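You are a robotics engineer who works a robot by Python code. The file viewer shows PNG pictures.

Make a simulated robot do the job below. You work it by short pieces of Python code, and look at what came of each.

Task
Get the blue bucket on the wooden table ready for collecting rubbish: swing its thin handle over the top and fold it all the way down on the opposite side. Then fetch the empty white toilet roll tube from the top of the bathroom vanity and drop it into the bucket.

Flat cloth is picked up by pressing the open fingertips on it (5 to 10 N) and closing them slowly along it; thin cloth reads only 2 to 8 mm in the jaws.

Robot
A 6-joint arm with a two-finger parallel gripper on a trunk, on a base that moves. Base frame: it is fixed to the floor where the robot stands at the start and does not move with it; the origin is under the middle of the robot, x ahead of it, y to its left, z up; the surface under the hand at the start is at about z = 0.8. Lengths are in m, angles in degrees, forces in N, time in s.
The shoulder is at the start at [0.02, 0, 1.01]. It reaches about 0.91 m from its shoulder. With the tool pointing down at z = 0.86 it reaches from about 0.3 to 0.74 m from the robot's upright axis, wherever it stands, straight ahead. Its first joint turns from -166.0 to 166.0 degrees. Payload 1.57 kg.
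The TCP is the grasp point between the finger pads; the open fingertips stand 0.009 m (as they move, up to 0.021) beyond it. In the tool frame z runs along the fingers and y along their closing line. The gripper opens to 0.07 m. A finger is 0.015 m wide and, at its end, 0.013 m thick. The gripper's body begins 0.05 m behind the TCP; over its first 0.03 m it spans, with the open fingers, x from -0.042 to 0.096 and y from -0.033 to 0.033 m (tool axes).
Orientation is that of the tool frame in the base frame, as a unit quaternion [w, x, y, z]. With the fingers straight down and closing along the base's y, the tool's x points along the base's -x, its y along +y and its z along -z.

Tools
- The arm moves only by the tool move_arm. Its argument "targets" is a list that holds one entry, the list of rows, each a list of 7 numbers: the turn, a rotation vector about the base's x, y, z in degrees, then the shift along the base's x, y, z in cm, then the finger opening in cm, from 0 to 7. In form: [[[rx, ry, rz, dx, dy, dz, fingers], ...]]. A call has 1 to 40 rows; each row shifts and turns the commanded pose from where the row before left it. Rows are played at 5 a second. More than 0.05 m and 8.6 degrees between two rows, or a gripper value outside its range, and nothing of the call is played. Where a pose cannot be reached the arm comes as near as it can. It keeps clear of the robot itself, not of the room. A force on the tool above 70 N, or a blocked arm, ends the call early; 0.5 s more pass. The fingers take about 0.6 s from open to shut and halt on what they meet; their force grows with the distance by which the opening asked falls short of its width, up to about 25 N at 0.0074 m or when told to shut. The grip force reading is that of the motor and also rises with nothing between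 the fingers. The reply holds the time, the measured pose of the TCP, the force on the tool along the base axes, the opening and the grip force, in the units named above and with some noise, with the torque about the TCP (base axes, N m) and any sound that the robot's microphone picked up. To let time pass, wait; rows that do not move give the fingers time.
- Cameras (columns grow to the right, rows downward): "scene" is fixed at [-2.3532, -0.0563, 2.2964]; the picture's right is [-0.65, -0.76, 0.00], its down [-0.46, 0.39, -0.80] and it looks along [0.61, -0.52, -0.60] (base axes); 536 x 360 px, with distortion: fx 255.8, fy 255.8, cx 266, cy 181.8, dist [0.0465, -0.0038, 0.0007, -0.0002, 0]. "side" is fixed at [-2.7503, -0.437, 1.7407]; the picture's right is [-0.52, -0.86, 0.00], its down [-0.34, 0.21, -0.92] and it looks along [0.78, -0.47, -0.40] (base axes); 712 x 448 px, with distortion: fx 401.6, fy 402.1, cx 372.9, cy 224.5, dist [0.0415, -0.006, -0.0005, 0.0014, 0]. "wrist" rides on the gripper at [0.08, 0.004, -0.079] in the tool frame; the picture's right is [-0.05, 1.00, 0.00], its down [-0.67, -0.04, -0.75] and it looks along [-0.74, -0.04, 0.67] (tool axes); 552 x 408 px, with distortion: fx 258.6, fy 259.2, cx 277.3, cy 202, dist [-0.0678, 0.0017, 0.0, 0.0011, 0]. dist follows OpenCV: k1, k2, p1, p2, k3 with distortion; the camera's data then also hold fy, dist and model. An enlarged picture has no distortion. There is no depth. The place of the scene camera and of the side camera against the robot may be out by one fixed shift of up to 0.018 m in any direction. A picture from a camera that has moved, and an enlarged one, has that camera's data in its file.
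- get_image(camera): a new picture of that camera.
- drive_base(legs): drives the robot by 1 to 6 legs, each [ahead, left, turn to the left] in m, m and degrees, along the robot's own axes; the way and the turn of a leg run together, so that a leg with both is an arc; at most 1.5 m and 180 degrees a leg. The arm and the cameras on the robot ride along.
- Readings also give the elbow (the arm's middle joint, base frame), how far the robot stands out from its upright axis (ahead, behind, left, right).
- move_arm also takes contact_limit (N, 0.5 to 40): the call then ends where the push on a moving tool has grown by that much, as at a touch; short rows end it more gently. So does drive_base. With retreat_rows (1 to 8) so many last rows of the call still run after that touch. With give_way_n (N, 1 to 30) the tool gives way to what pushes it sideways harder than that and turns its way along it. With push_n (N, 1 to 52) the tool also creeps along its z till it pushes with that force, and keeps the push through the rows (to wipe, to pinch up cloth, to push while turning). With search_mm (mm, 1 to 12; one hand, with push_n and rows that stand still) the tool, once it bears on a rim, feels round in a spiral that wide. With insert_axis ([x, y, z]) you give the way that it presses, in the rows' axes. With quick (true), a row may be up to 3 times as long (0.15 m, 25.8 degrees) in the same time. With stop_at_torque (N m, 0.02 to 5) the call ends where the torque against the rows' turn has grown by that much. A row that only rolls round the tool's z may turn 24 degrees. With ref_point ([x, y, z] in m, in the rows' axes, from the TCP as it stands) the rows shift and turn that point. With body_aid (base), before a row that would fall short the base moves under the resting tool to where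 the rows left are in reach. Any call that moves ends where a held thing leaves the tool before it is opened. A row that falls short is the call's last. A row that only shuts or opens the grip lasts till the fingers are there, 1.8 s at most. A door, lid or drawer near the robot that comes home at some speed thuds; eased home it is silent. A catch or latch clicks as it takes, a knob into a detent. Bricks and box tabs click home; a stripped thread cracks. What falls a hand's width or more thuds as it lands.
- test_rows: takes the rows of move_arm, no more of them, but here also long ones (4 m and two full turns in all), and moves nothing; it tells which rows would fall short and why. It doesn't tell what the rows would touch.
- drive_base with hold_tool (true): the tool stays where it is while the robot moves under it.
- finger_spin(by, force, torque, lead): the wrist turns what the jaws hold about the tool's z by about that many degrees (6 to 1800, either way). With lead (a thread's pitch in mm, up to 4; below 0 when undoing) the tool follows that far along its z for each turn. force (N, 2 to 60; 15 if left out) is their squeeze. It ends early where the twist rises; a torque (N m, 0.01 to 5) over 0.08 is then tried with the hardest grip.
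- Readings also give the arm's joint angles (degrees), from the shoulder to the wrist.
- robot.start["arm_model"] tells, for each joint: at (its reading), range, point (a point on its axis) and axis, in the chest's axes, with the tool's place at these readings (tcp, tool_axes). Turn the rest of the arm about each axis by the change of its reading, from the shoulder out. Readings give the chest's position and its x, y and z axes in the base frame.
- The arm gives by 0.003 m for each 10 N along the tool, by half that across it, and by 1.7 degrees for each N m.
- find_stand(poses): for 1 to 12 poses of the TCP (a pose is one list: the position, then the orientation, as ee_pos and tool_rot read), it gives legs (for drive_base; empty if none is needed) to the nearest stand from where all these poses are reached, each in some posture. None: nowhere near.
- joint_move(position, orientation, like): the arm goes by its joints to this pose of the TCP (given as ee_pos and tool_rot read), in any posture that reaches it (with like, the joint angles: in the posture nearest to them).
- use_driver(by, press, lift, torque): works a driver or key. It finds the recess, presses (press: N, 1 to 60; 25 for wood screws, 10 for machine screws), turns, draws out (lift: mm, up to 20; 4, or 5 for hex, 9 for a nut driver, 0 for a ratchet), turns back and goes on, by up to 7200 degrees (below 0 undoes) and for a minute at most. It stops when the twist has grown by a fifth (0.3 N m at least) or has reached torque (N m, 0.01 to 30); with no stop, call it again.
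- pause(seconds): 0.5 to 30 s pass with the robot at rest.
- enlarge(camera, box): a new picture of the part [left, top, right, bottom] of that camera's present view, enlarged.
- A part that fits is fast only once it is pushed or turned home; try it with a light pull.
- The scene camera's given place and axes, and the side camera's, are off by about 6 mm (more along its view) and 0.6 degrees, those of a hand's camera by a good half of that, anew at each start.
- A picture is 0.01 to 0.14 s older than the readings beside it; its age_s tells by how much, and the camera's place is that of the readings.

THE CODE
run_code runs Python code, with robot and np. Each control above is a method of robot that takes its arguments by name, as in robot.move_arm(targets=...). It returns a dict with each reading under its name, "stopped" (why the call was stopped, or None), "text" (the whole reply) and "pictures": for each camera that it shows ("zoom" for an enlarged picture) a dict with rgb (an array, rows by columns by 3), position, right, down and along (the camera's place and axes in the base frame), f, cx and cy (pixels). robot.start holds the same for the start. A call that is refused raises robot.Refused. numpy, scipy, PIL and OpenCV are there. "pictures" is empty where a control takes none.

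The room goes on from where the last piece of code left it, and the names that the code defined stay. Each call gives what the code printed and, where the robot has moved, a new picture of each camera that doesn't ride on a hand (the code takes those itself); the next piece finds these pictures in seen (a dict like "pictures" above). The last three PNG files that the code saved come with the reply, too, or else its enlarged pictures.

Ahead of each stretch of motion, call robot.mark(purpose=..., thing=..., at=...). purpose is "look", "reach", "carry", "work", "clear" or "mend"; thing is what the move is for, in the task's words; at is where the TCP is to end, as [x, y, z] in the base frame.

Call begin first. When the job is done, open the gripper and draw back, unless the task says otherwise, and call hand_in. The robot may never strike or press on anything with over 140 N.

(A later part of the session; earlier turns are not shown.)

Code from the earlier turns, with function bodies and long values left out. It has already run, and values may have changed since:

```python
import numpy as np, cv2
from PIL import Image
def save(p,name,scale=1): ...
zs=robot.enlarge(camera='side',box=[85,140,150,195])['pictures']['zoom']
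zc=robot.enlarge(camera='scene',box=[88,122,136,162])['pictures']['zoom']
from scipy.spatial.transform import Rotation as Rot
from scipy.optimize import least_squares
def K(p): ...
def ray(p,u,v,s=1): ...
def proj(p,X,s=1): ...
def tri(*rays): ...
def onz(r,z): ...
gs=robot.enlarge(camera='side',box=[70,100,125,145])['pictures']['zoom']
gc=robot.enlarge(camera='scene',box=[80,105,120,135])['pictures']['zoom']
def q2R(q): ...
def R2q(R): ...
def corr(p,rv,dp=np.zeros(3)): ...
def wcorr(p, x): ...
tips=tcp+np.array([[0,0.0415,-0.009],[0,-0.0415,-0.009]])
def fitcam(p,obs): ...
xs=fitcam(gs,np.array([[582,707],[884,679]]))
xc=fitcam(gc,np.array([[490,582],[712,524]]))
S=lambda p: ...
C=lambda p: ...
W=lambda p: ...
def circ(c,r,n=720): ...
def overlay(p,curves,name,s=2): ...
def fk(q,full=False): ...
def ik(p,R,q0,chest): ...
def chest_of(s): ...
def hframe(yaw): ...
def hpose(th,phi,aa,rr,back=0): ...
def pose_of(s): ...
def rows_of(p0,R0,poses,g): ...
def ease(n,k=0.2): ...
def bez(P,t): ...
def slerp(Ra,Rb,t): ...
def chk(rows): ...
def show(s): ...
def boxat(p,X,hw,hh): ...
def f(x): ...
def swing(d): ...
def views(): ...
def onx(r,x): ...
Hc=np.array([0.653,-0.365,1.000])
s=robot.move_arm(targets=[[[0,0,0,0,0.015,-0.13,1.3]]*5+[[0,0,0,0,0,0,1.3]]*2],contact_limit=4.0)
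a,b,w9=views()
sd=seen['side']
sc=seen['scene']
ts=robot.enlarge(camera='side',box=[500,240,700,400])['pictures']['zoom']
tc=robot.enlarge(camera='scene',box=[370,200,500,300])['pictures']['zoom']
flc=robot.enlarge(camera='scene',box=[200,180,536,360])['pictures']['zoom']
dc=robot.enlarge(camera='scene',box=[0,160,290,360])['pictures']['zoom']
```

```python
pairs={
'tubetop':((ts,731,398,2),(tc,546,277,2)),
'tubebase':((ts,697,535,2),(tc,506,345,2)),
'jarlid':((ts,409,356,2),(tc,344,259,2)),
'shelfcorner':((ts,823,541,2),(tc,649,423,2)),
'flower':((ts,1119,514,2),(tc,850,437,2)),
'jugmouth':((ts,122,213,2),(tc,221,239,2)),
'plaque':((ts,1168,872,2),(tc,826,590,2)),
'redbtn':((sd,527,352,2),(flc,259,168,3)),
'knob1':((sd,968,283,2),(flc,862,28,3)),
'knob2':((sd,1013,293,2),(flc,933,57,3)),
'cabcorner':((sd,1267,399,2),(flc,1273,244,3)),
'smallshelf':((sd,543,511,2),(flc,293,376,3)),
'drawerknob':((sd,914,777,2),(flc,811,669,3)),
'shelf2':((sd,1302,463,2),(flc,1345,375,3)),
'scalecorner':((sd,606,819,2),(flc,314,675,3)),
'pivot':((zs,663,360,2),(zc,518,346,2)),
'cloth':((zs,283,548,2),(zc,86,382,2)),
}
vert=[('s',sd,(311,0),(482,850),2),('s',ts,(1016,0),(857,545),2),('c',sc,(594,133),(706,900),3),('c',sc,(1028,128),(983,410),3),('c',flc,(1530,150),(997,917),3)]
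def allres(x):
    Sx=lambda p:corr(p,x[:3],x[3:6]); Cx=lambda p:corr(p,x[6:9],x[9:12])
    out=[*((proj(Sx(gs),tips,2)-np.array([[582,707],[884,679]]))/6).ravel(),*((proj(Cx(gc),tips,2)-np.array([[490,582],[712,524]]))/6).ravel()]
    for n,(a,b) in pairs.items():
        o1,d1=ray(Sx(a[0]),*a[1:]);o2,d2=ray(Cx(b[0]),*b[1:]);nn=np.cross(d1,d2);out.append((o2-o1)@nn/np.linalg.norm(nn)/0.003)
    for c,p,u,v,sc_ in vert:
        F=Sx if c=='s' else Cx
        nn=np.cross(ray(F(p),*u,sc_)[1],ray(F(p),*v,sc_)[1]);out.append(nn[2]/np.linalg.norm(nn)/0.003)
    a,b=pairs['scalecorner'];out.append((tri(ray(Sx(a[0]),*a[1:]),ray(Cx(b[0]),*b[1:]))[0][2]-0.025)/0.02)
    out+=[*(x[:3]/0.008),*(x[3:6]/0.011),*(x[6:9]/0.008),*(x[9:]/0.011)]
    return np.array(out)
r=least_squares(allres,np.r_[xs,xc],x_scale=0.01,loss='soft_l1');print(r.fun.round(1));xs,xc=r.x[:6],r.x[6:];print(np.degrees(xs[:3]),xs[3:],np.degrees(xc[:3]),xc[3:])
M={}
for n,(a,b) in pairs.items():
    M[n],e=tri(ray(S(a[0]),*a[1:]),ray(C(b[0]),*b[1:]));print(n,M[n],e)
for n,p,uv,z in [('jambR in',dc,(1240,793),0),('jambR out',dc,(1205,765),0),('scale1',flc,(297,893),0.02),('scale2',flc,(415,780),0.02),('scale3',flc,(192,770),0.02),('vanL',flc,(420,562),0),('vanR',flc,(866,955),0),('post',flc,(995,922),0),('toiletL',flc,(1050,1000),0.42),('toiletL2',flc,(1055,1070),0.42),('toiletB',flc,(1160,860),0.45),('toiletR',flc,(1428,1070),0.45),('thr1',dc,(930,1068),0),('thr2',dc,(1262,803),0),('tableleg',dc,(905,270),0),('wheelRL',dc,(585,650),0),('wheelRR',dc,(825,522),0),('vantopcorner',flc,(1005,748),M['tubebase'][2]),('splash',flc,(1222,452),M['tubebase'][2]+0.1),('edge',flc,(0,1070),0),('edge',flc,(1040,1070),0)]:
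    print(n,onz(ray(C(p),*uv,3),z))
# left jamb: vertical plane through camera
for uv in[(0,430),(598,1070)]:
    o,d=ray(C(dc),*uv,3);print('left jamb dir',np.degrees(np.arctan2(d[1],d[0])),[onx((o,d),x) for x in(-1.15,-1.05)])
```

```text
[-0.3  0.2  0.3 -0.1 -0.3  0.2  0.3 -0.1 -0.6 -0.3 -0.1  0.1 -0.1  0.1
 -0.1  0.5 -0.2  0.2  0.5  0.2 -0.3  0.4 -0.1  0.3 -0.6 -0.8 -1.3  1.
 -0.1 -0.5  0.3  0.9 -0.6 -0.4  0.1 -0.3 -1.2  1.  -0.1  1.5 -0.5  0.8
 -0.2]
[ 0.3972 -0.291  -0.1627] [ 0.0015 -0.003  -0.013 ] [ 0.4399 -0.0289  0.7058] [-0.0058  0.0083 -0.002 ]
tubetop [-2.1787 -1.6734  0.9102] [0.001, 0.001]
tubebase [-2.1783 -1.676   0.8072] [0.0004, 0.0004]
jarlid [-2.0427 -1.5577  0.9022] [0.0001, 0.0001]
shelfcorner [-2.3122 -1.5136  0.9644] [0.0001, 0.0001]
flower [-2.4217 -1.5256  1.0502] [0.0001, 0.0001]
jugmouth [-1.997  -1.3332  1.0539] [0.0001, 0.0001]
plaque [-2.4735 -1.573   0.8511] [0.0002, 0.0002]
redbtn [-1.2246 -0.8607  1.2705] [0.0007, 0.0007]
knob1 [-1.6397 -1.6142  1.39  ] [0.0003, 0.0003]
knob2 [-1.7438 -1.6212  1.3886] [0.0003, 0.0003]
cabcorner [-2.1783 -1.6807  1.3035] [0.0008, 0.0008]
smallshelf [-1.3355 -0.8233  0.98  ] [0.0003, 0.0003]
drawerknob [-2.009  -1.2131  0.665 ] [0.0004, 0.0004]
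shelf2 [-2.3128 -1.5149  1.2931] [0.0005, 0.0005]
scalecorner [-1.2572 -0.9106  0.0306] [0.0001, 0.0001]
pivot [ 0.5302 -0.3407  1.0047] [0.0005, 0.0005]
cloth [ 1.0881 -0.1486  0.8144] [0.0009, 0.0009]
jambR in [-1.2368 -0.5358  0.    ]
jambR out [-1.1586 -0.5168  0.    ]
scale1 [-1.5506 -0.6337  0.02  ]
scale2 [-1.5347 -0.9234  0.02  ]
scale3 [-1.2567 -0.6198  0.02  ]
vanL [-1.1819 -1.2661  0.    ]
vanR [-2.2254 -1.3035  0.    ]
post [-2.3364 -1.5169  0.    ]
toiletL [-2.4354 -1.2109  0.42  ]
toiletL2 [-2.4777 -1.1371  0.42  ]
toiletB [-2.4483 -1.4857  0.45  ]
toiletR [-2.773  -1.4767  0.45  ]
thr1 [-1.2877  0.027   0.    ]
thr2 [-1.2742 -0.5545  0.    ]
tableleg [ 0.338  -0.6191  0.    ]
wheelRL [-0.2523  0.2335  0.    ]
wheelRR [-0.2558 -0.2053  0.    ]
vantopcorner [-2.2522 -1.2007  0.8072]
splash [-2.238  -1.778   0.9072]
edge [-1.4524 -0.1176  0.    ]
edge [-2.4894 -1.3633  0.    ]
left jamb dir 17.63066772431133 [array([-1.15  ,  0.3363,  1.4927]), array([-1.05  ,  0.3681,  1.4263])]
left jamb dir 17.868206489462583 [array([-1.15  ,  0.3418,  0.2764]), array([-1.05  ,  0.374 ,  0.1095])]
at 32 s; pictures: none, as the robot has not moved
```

```python
print('jug handle',tri(ray(S(ts),128,330,2),ray(C(tc),249,335,2)),tri(ray(S(ts),108,490,2),ray(C(tc),211,405,2)))
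print('gold tub',tri(ray(S(ts),910,330,2),ray(C(tc),709,290,2)))
for uv in[(347,410),(310,472),(240,496)]:
    print('bowl',onz(ray(C(tc),*uv,2),0.88))
for uv in[(360,490),(300,578),(180,610)]:
    print('bowl s',onz(ray(S(ts),*uv,2),0.88))
def tool(head,pitch):  # fingers along heading, pitched down; camera on the lower/rear side
    h,p=np.radians(head),np.radians(pitch)
    f=np.array([np.cos(h),np.sin(h),0]);z=f*np.cos(p)-np.array([0,0,np.sin(p)]);y=np.cross([0,0,1],f)
    return Rot.from_matrix(np.stack([np.cross(y,z),y,z],1))
def sm(t): t=np.clip(t,0,1); return t*t*(3-2*t)
p0,R0=pose_of(s)
pT=np.array([-0.33,-0.19,1.15]);RT=tool(-155,90)
ctrl=[p0,p0+[-0.16,-0.06,0.0],[0.2,-0.56,1.17],[-0.22,-0.45,1.15],pT]
def Rz(d): return Rot.from_rotvec([0,0,np.radians(d)])
az=lambda p:np.degrees(np.arctan2(p[1],p[0]-0.02))
ps=[]
for t in ease(38,0.2):
    p=bez(ctrl,t); u=sm((t-0.02)/0.9)
    L=slerp(Rz(-az(p0))*R0,Rz(-az(pT))*RT,u)
    ps.append((p,Rz(az(p))*L))
q=np.array(s['joint angles'])
for p,R in ps:
    q,e=ik(p,R,q,chest_of(s));cam=p+R.apply([0.09,0,-0.08]);print(p,q.round(0),round(e,3),cam,np.linalg.norm((cam-Hc)[:2]).round(3))
rows=[[0,0,0,0,0,0,3.8]]+rows_of(p0,R0,ps,[4,4.5,5,6]+[7]*34);chk(rows)
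print(robot.test_rows(targets=[rows])['text'])
```

```text
jug handle (array([-2.0631, -1.2712,  1.0361]), [0.0001, 0.0001]) (array([-2.0551, -1.2825,  0.9226]), [0.0009, 0.0009])
gold tub (array([-2.2914, -1.5968,  1.0513]), [0.0023, 0.0023])
bowl [-2.1278 -1.4117  0.88  ]
bowl [-2.1394 -1.3234  0.88  ]
bowl [-2.1126 -1.2536  0.88  ]
bowl s [-2.0963 -1.4499  0.88  ]
bowl s [-2.1297 -1.3583  0.88  ]
bowl s [-2.1129 -1.2823  0.88  ]
[ 0.5846 -0.4951  0.9919] [56. 83.  0. 20. 95. 90. -7.] 0.0 [ 0.4683 -0.4641  0.9932] 0.21
[ 0.5777 -0.4976  0.9922] [ 56.  80.   0.  26.  95.  91. -10.] 0.0 [ 0.4616 -0.4656  0.9934] 0.216
[ 0.568  -0.5008  0.9929] [ 57.  77.   0.  31.  95.  91. -13.] 0.0 [ 0.4523 -0.4675  0.9942] 0.225
[ 0.5553 -0.5048  0.9945] [ 58.  74.   0.  36.  95.  91. -15.] 0.0 [ 0.4401 -0.4698  0.9961] 0.237
[ 0.5394 -0.5093  0.9971] [ 60.  71.   0.  42.  94.  91. -18.] 0.0 [ 0.4249 -0.4722  0.9995] 0.252
[ 0.52   -0.5141  1.0012] [ 61.  68.   0.  47.  93.  91. -20.] 0.0 [ 0.4063 -0.4746  1.0049] 0.27
[ 0.4969 -0.5189  1.0071] [ 63.  64.   0.  53.  91.  91. -22.] 0.0 [ 0.3843 -0.4766  1.0129] 0.291
[ 0.4728 -0.5229  1.0139] [ 65.  61.   0.  58.  88.  91. -24.] 0.0 [ 0.3615 -0.4777  1.0226] 0.313
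[ 0.4476 -0.5261  1.0216] [ 67.  57.   0.  62.  86.  90. -25.] 0.0 [ 0.3379 -0.478   1.0335] 0.335
[ 0.4214 -0.5284  1.0299] [ 69.  53.   0.  66.  83.  89. -26.] 0.0 [ 0.3136 -0.4771  1.0456] 0.357
[ 0.3941 -0.5297  1.0387] [ 72.  49.   0.  70.  79.  88. -26.] 0.0 [ 0.2887 -0.4752  1.0586] 0.381
[ 0.3659 -0.5302  1.0477] [ 74.  45.   0.  73.  75.  86. -26.] 0.0 [ 0.2633 -0.4721  1.0722] 0.404
[ 0.3366 -0.5296  1.0569] [ 76.  42.   0.  77.  71.  85. -26.] 0.0 [ 0.2375 -0.4678  1.0862] 0.428
[ 0.3063 -0.5281  1.0661] [ 78.  38.   0.  79.  67.  84. -25.] 0.0 [ 0.2115 -0.4622  1.1004] 0.452
[ 0.2752 -0.5254  1.0752] [ 81.  34.   0.  82.  63.  82. -24.] 0.0 [ 0.1854 -0.4555  1.1145] 0.476
[ 0.2433 -0.5217  1.084 ] [ 83.  30.   0.  84.  58.  81. -23.] 0.0 [ 0.1594 -0.4475  1.1283] 0.5
[ 0.2106 -0.5169  1.0925] [ 86.  27.   0.  86.  54.  80. -21.] 0.0 [ 0.1335 -0.4385  1.1417] 0.525
[ 0.1772 -0.5108  1.1005] [ 88.  23.   0.  88.  49.  79. -19.] 0.0 [ 0.108  -0.4284  1.1545] 0.549
[ 0.1434 -0.5036  1.1081] [ 91.  20.   0.  90.  44.  78. -17.] 0.0 [ 0.0828 -0.4175  1.1665] 0.573
[ 0.1092 -0.4951  1.1151] [ 93.  17.   0.  91.  39.  78. -15.] 0.0 [ 0.058  -0.4057  1.1775] 0.596
[ 0.0747 -0.4854  1.1215] [ 96.  15.   0.  93.  34.  78. -13.] 0.0 [ 0.0338 -0.3933  1.1875] 0.62
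[ 0.0401 -0.4743  1.1272] [ 99.  12.   0.  94.  30.  77. -11.] 0.0 [ 0.0101 -0.3804  1.1964] 0.643
[ 0.0055 -0.462   1.1323] [102.  10.   0.  95.  25.  77.  -9.] 0.0 [-0.0131 -0.3672  1.2042] 0.666
[-0.0288 -0.4482  1.1367] [105.   8.   0.  96.  21.  77.  -7.] 0.0 [-0.0358 -0.3536  1.2108] 0.689
[-0.0627 -0.4331  1.1404] [108.   6.   0.  96.  17.  78.  -5.] 0.0 [-0.0581 -0.3397  1.2163] 0.712
[-0.096  -0.4165  1.1435] [111.   5.   0.  97.  13.  78.  -3.] 0.0 [-0.0799 -0.3255  1.2207] 0.734
[-0.1284 -0.3985  1.1459] [115.   4.   0.  98.  10.  78.  -2.] 0.0 [-0.1015 -0.311   1.2242] 0.756
[-0.1597 -0.379   1.1477] [119.   3.   0.  98.   7.  79.  -0.] 0.0 [-0.1226 -0.296   1.2267] 0.779
[-0.1897 -0.358   1.149 ] [122.   2.   0.  98.   4.  79.   1.] 0.0 [-0.1433 -0.2802  1.2285] 0.801
[-0.2181 -0.3354  1.1499] [127.   2.   0.  99.   2.  79.   2.] 0.0 [-0.1635 -0.2635  1.2296] 0.823
[-0.2446 -0.3113  1.1503] [131.   2.   0.  99.   1.  79.   3.] 0.0 [-0.1829 -0.2456  1.2302] 0.844
[-0.269  -0.2855  1.1504] [136.   1.   0.  99.   0.  79.   3.] 0.0 [-0.2013 -0.2262  1.2304] 0.866
[-0.2883 -0.2617  1.1503] [140.   1.   0. 100.   0.  79.   3.] 0.0 [-0.2163 -0.2078  1.2303] 0.883
[-0.3031 -0.2405  1.1502] [144.   1.   0. 100.   0.  79.   3.] 0.0 [-0.2278 -0.1913  1.2302] 0.898
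[-0.3141 -0.2224  1.1501] [147.   1.   0. 100.   0.  79.   3.] 0.0 [-0.2362 -0.1772  1.2301] 0.909
[-0.3218 -0.2077  1.15  ] [149.   0.   0. 100.   0.  79.   3.] 0.0 [-0.2422 -0.1658  1.23  ] 0.917
[-0.327  -0.1969  1.15  ] [151.   0.   0. 101.   0.  79.   3.] 0.0 [-0.2462 -0.1573  1.23  ] 0.923
[-0.33 -0.19  1.15] [152.   0.   0. 101.   0.  79.   3.] 0.0 [-0.2484 -0.152   1.23  ] 0.926
39 rows; max turn 5.7 max shift 3.73
every row is in reach
at 32 s; pictures: scene, side
```

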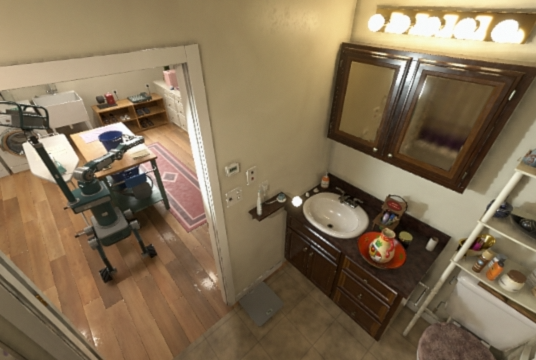

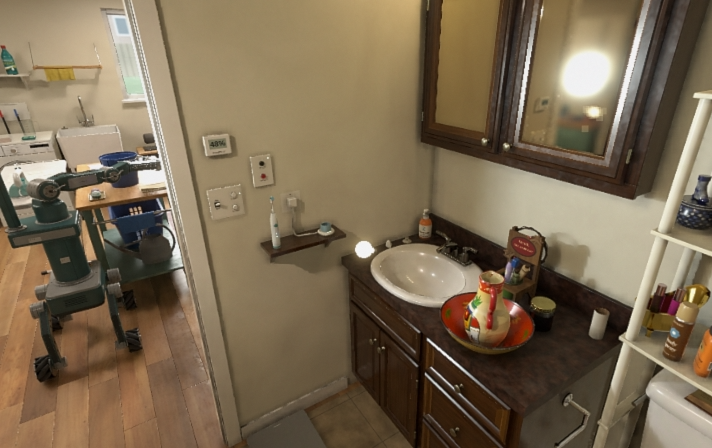

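```python
robot.mark(purpose='clear',thing="blue bucket's thin handle",at=[float(v) for v in pT])
s=robot.move_arm(targets=[rows]);print(s['text'])
a,b,w10=views();save(a,'a.png',2);save(w10,'b.png',2);save(b,'c.png',2)
a10,b10=a,b
```

```text
clock: 40.9
ee_pos: [-0.3302, -0.1887, 1.1489]
tool_rot: [0.0, 0.976, 0.217, 0.001]
contact_force: [0.0, -0.3, 0.9]
ft_torque: [-0.01, 0.02, -0.01]
gripper_width: 0.07
grasp_force: 0.0
joint angles: [151.7, 0.0, 0.0, 100.8, -0.1, 79.2, 3.3]
elbow: [-0.0134, -0.0194, 1.3718]
joints allow a turn about the tool's z of: [160.0, -170.0]
robot x, y, heading: [-0.0011, 0.0017, -0.0]
stands out: [0.325, 0.383, 0.297, 0.285]
chest position: [-0.0012, -0.0005, 1.0075]
chest axes: [[1.0, 0.0, 0.0006], [0.0, 1.0, -0.0002], [-0.0006, 0.0002, 1.0]]
at 41 s; pictures: scene, side, a.png, b.png, c.png
```

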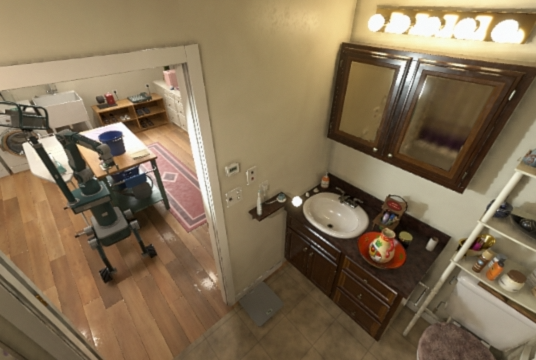

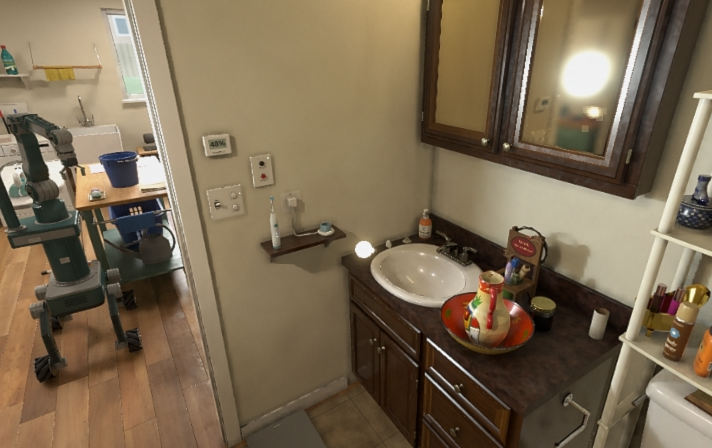

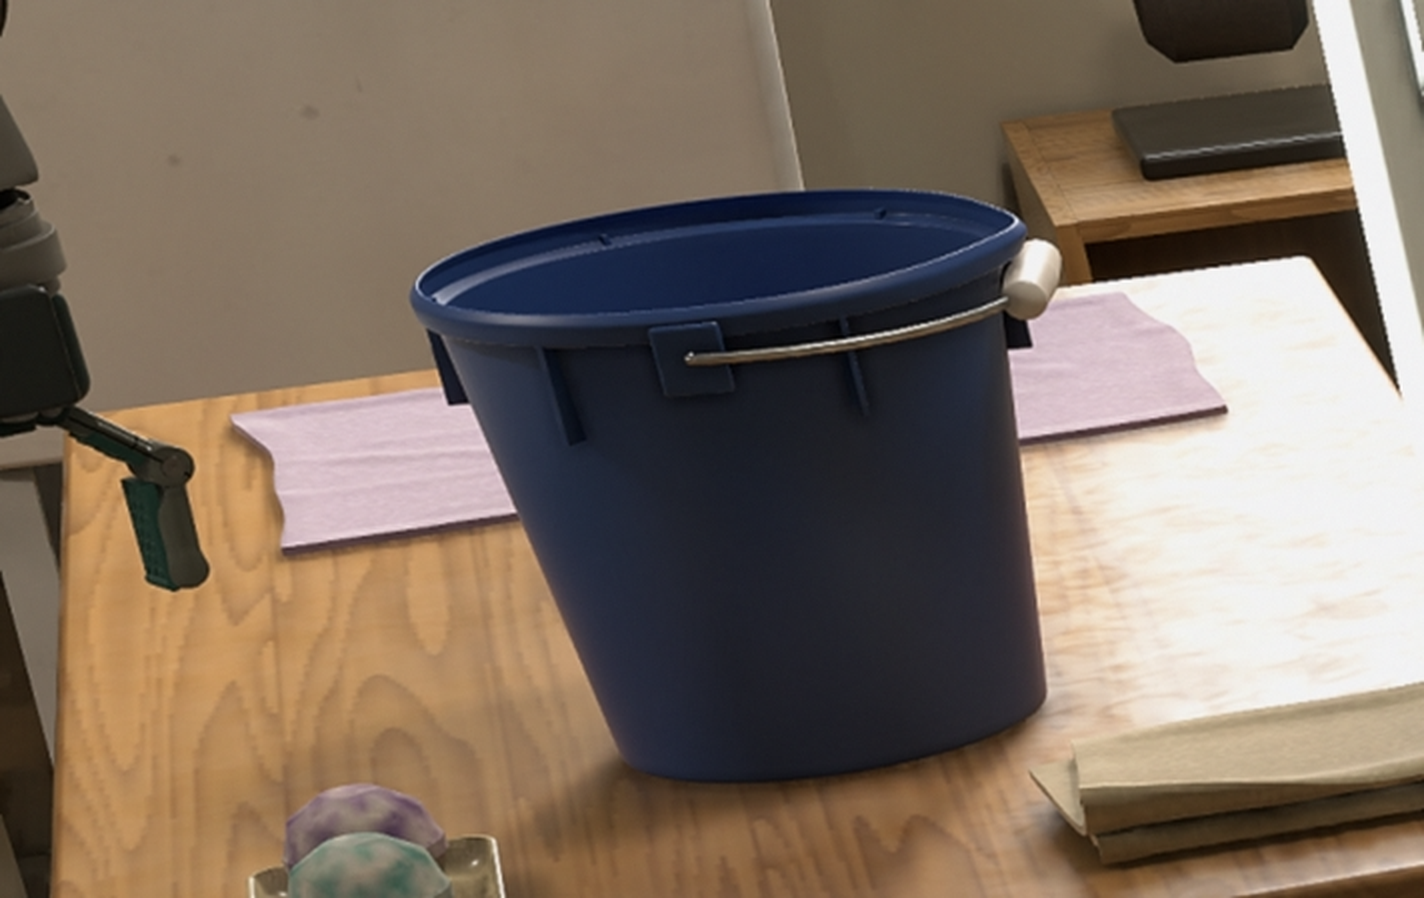

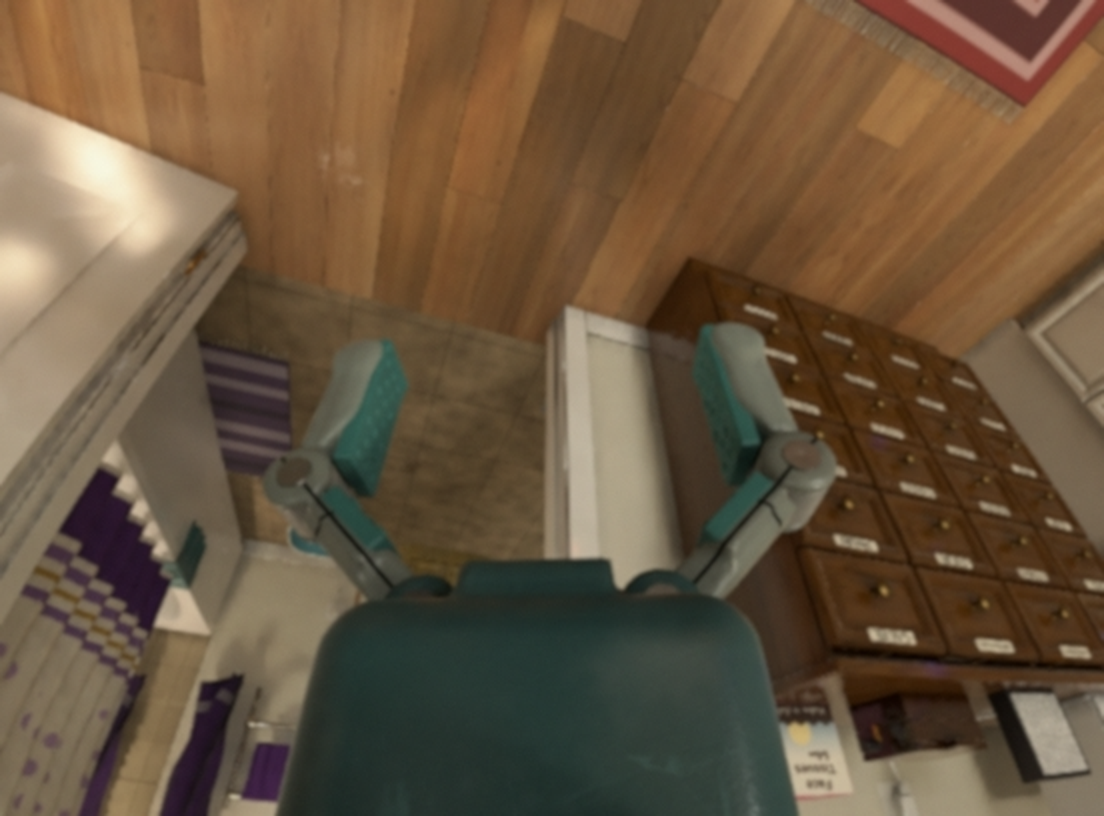

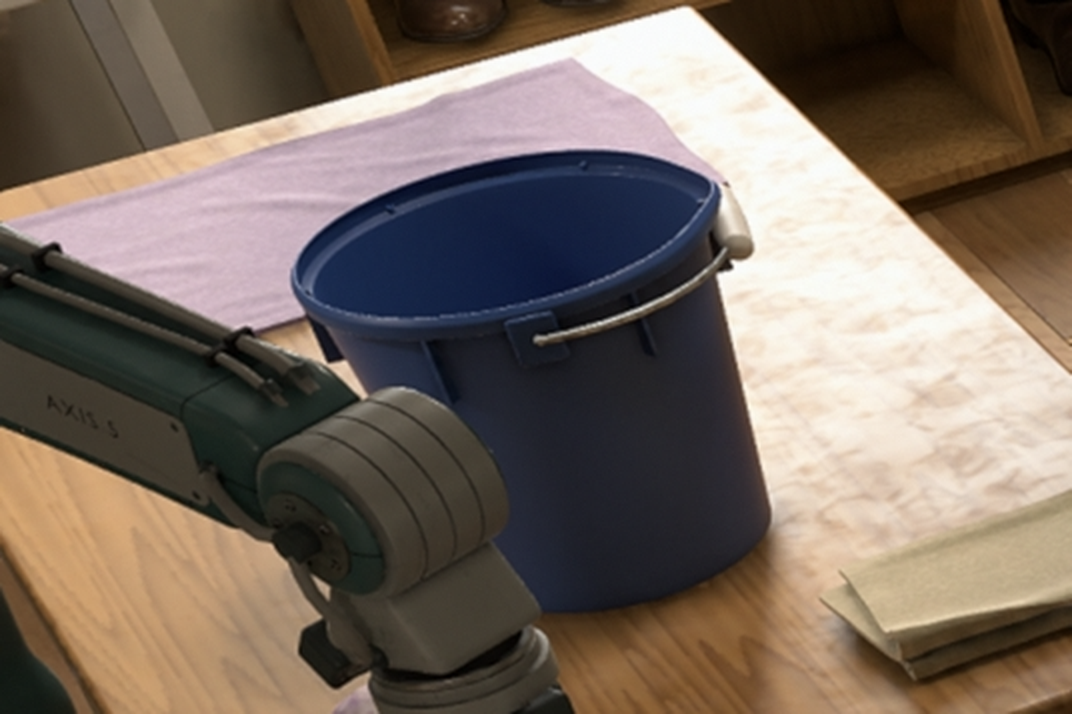

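```python
zf=robot.enlarge(camera='wrist',box=[80,80,320,300])['pictures']['zoom'];save(zf,'a.png',2)
def top(p,z=0,x0=-3.3,x1=0.5,y0=-1.9,y1=0.9,ppm=330,grid=0.25):
    xs_=np.arange(x0,x1,1/ppm);ys=np.arange(y1,y0,-1/ppm)
    X,Y=np.meshgrid(xs_,ys);P=np.c_[X.ravel(),Y.ravel(),np.full(X.size,z)]-p['position']
    d=P@p['along'];x=P@p['right']/d;y=P@p['down']/d;r2=x*x+y*y
    k=p.get('dist',np.zeros(5));m=1+k[0]*r2+k[1]*r2*r2
    u=p['f']*(x*m+2*k[2]*x*y+k[3]*(r2+2*x*x))+p['cx'];v=p.get('fy',p['f'])*(y*m+k[2]*(r2+2*y*y)+2*k[3]*x*y)+p['cy']
    u[(d<0.01)|(r2>3)]=-10
    im=cv2.remap(p['rgb'],u.reshape(X.shape).astype('f4'),v.reshape(X.shape).astype('f4'),cv2.INTER_LINEAR)
    for gx in np.arange(np.ceil(x0/grid)*grid,x1,grid):
        c=int((gx-x0)*ppm);im[::4,min(c,im.shape[1]-1)]=(0,255,255);cv2.putText(im,'%.2f'%gx,(c+2,12),0,0.4,(255,255,0))
    for gy in np.arange(np.ceil(y0/grid)*grid,y1,grid):
        c=int((y1-gy)*ppm);im[min(c,im.shape[0]-1),::4]=(0,255,255);cv2.putText(im,'%.2f'%gy,(2,c-2),0,0.4,(255,255,0))
    return im
Image.fromarray(top(W(w10))).save('b.png');Image.fromarray(top(C(sc))).save('c.png')
for n,uv in[('doorleaf',(237,193)),('Ljamb',(243,228)),('Ljamb2',(246,252)),('Rjamb',(566,306)),('Rjamb2',(547,330)),('mat',(290,360)),('mat2',(200,340)),('yellow',(410,548)),('yellow2',(480,558)),('chest',(690,258))]:
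    print(n,onz(ray(W(w10),*uv,2),0))
```

```text
doorleaf [-1.0805  0.367   0.    ]
Ljamb [-1.1798  0.3548  0.    ]
Ljamb2 [-1.2552  0.349   0.    ]
Rjamb [-1.107  -0.5414  0.    ]
Rjamb2 [-1.2128 -0.5226  0.    ]
mat [-1.6414  0.2227  0.    ]
mat2 [-1.6567  0.5065  0.    ]
yellow [-2.8392 -0.3865  0.    ]
yellow2 [-2.8112 -0.7577  0.    ]
chest [-0.8303 -0.7924  0.    ]
at 41 s; pictures: a.png, b.png, c.png
```

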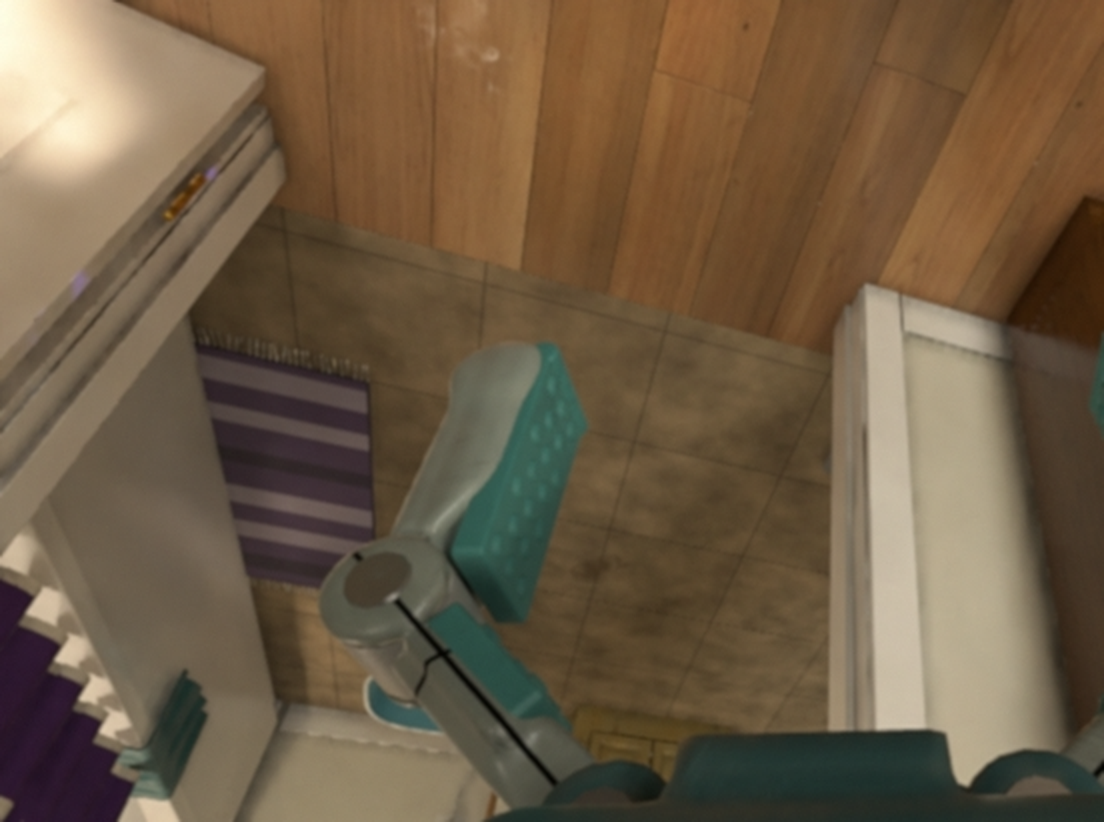

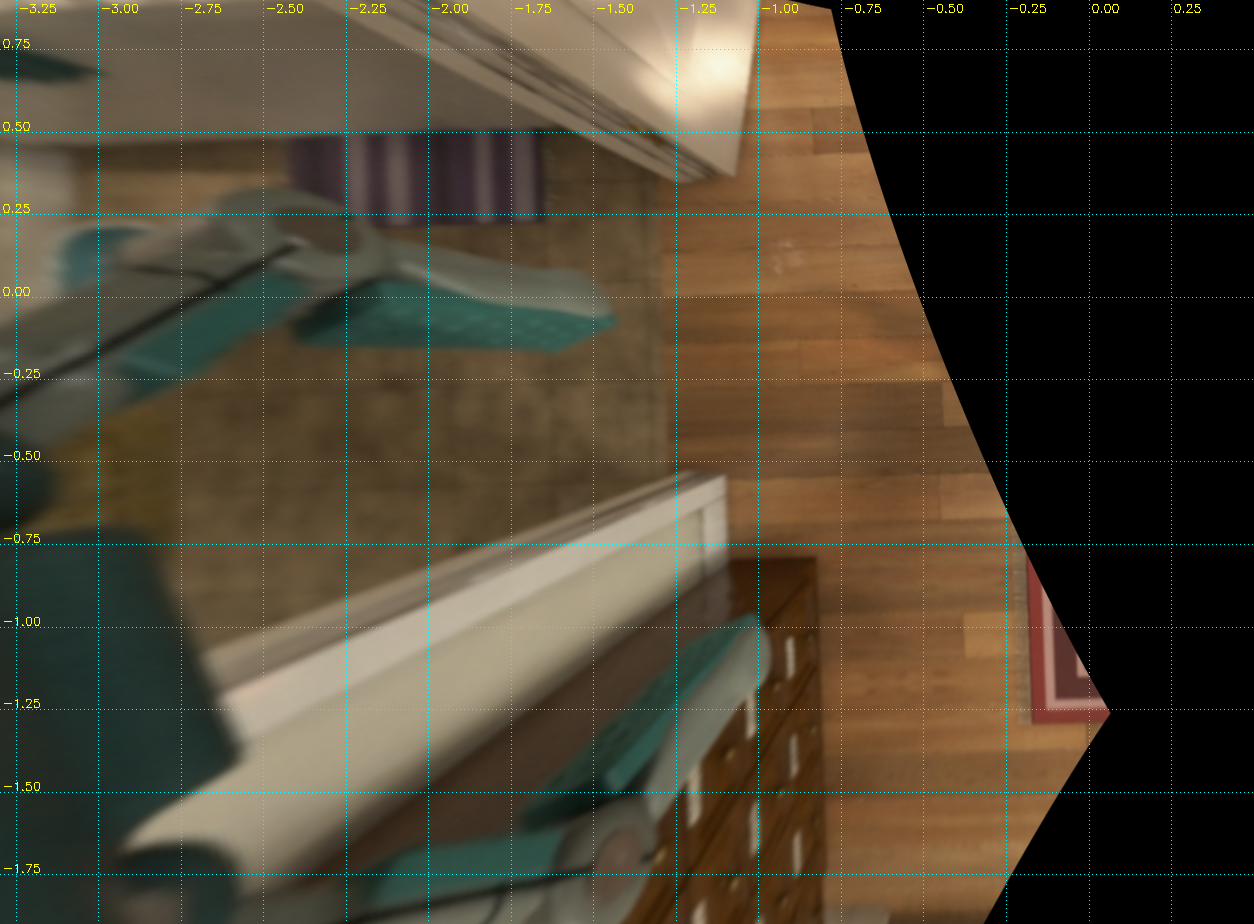

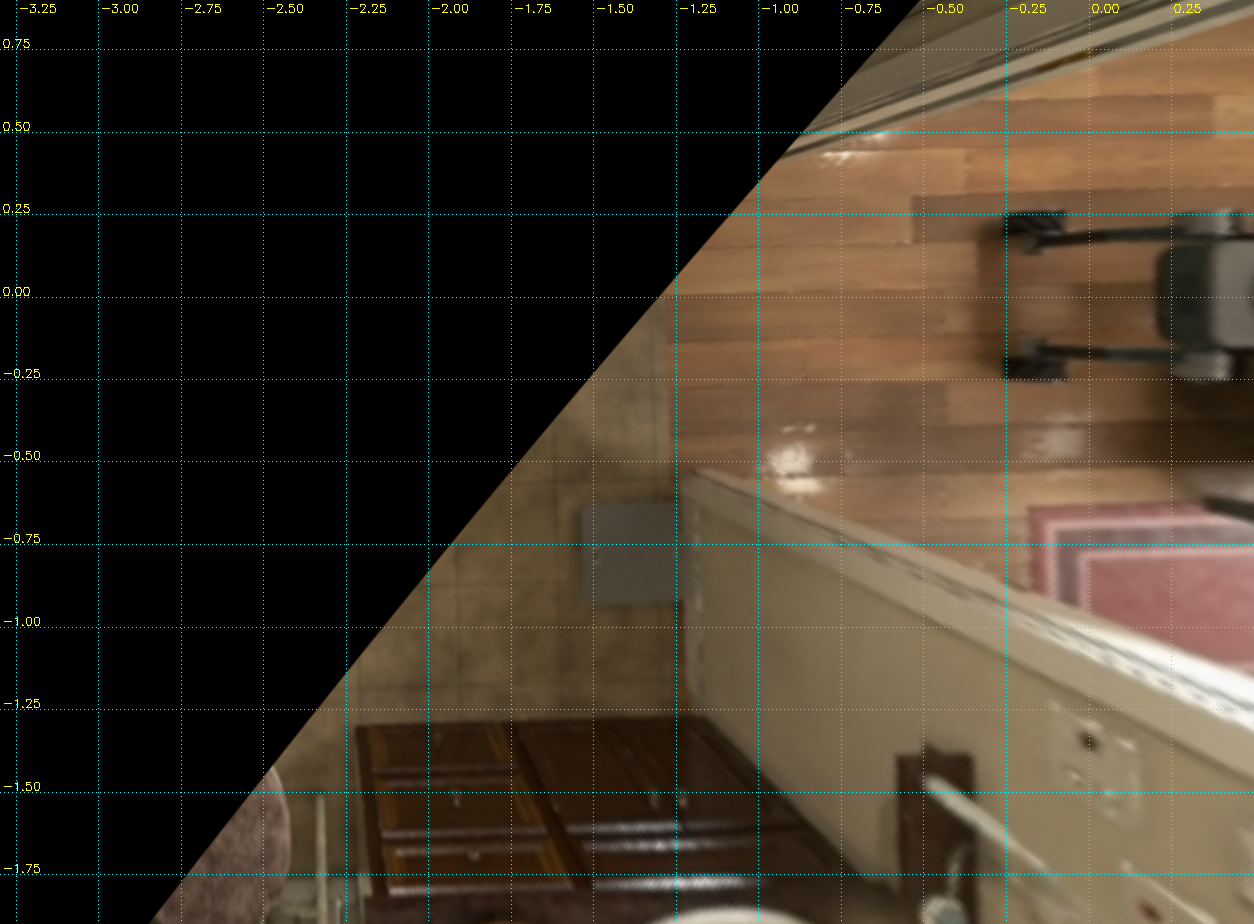

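```python
robot.mark(purpose='reach',thing='empty white toilet roll tube',at=[-2.178,-1.674,0.885])
s=robot.drive_base(legs=[[-1.49,-0.11,0],[-0.64,-0.36,0]]);print(s['text'])
w11=robot.get_image(camera='wrist')['pictures']['wrist'];save(w11,'a.png',2)
Image.fromarray(top(W(w11),0.42,x0=-3.2,x1=-1.6,y0=-1.8,y1=-0.2,ppm=550,grid=0.1)).save('b.png')
```

```text
clock: 52.0
ee_pos: [-2.4403, -0.651, 1.1507]
tool_rot: [-0.001, 0.976, 0.217, 0.002]
contact_force: [-0.4, 0.2, -0.4]
ft_torque: [0.03, 0.0, -0.01]
gripper_width: 0.07
grasp_force: 0.0
joint angles: [151.7, 0.0, 0.0, 100.7, -0.1, 79.4, 3.3]
elbow: [-2.1239, -0.4828, 1.3717]
robot x, y, heading: [-2.1083, -0.466, -0.3]
stands out: [0.374, 0.383, 0.321, 0.321]
chest position: [-2.1121, -0.4631, 1.0094]
chest axes: [[1.0, -0.0001, 0.0006], [0.0001, 1.0, 0.0001], [-0.0006, -0.0001, 1.0]]
at 52 s; pictures: scene, side, a.png, b.png
```

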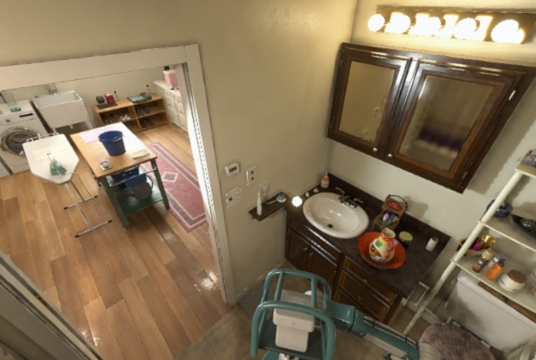

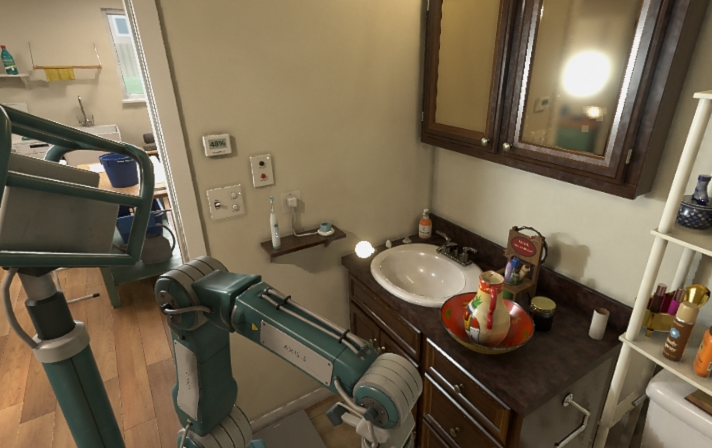

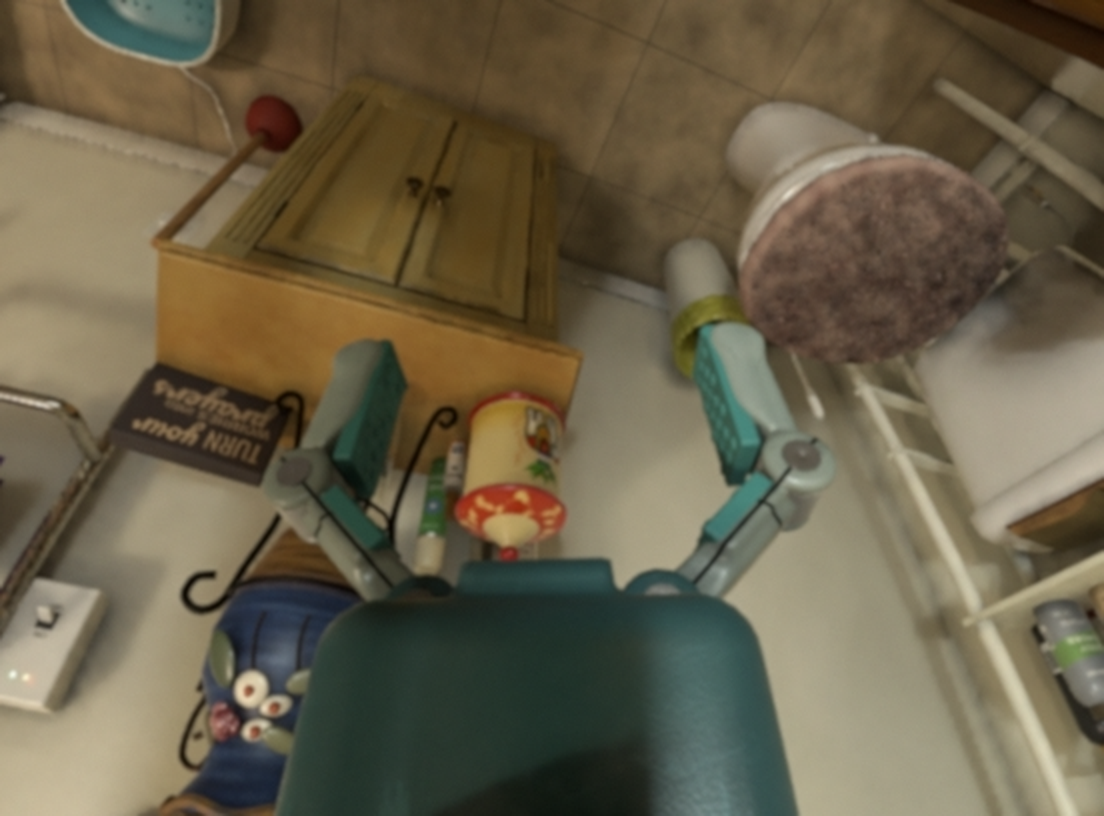

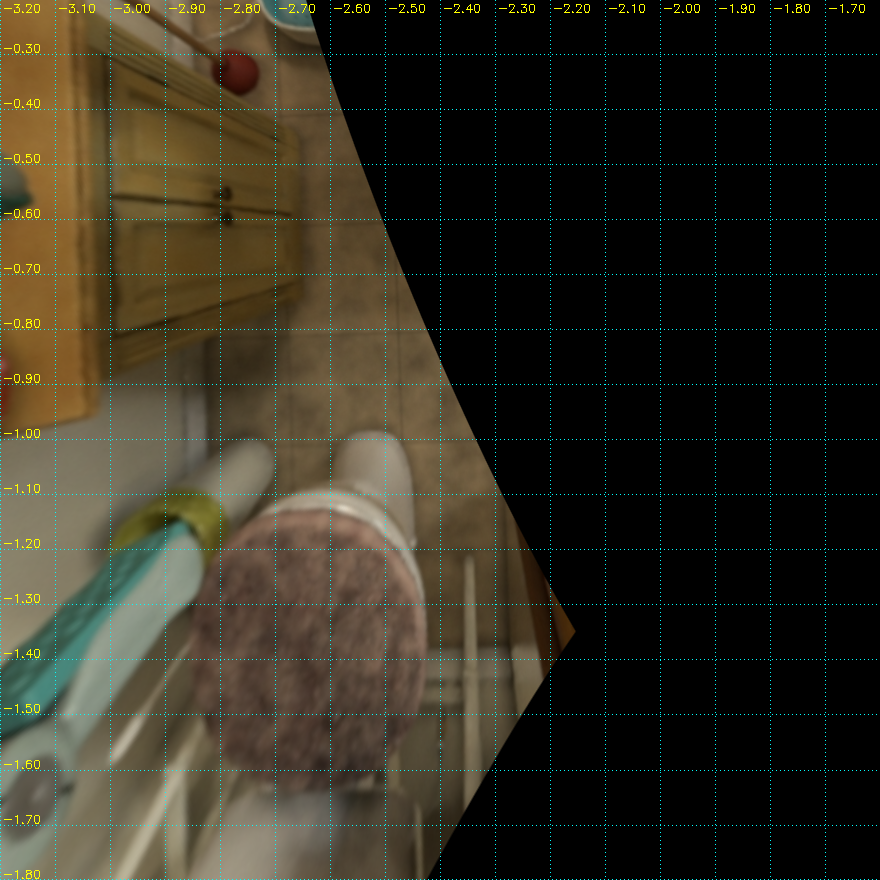

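```python
for uv in[(728,155),(745,115),(790,102),(870,135),(940,85)]: print(onz(ray(W(w11),*uv,2),0))
def leg(s,x,y,h=None):
    x0,y0,h0=s['robot x, y, heading'];d=Rz(-h0).apply([x-x0,y-y0,0]);return [float(d[0]),float(d[1]),0.0 if h is None else float(h-h0)]
s=robot.drive_base(legs=[leg(s,-2.165,-0.88)]);print(s['text'])
w12=robot.get_image(camera='wrist')['pictures']['wrist'];save(w12,'a.png',2)
pc,Rc=pose_of(s)
sd2=s['pictures']['side'] if 'side' in s['pictures'] else robot.get_image(camera='side')['pictures']['side']
print(proj(S(sd2),pc),proj(C(sc),pc))
```

```text
[-2.6658 -1.186   0.    ]
[-2.5751 -1.1689  0.    ]
[-2.5116 -1.2448  0.    ]
[-2.4916 -1.4657  0.    ]
[-2.3403 -1.5303  0.    ]
clock: 54.7
ee_pos: [-2.4976, -1.0584, 1.15]
tool_rot: [-0.001, 0.976, 0.217, 0.002]
contact_force: [-0.8, 0.8, -0.4]
ft_torque: [0.03, -0.01, -0.01]
gripper_width: 0.07
grasp_force: 0.1
joint angles: [151.9, -0.1, 0.0, 100.9, 0.0, 79.4, 3.1]
elbow: [-2.18, -0.8867, 1.3725]
robot x, y, heading: [-2.1635, -0.8704, -0.0]
stands out: [0.374, 0.383, 0.334, 0.334]
chest position: [-2.1678, -0.872, 1.0088]
chest axes: [[1.0, -0.0002, 0.0006], [0.0002, 1.0, 0.0002], [-0.0006, -0.0002, 1.0]]
[[601.3764 400.3467]] [[473.5892 320.2921]]
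at 55 s; pictures: scene, side, a.png
```

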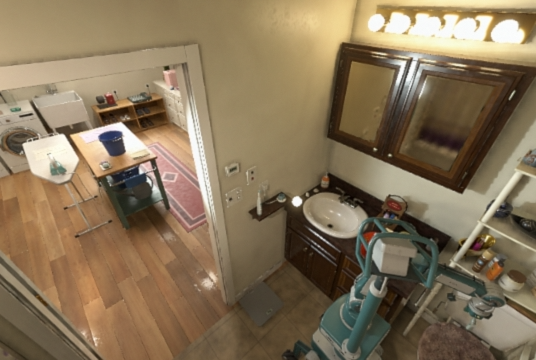

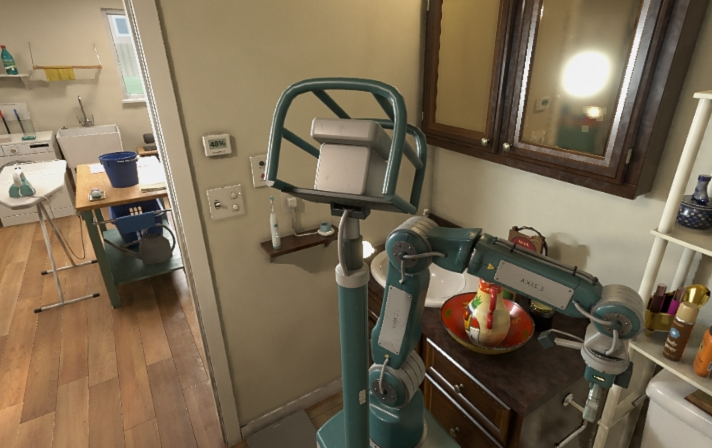

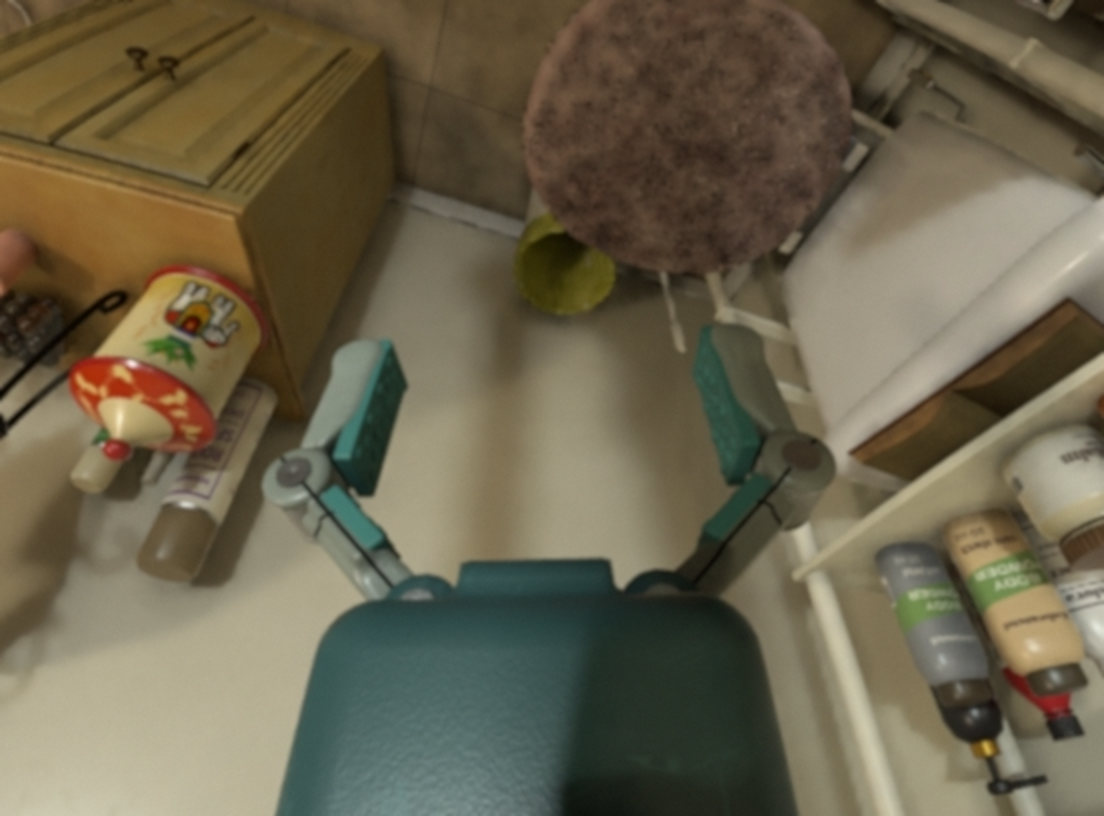

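```python
gs2=robot.enlarge(camera='side',box=[545,365,650,435])['pictures']['zoom']
gc2=robot.enlarge(camera='scene',box=[445,295,505,335])['pictures']['zoom']
tips2=pc+Rc.apply([[0,0.0415,0.009],[0,-0.0415,0.009]])
overlay(S(gs2),list(tips2),'a.png');overlay(C(gc2),list(tips2),'b.png')
print(proj(S(gs2),tips2,2),proj(C(gc2),tips2,2),gs2['f'],gc2['f'])
```

```text
[[787.9338 309.3607]
 [709.9307 709.7787]] [[474.6805 312.9559]
 [520.1737 630.0482]] 2599.3 2316.2
at 55 s; pictures: a.png, b.png
```

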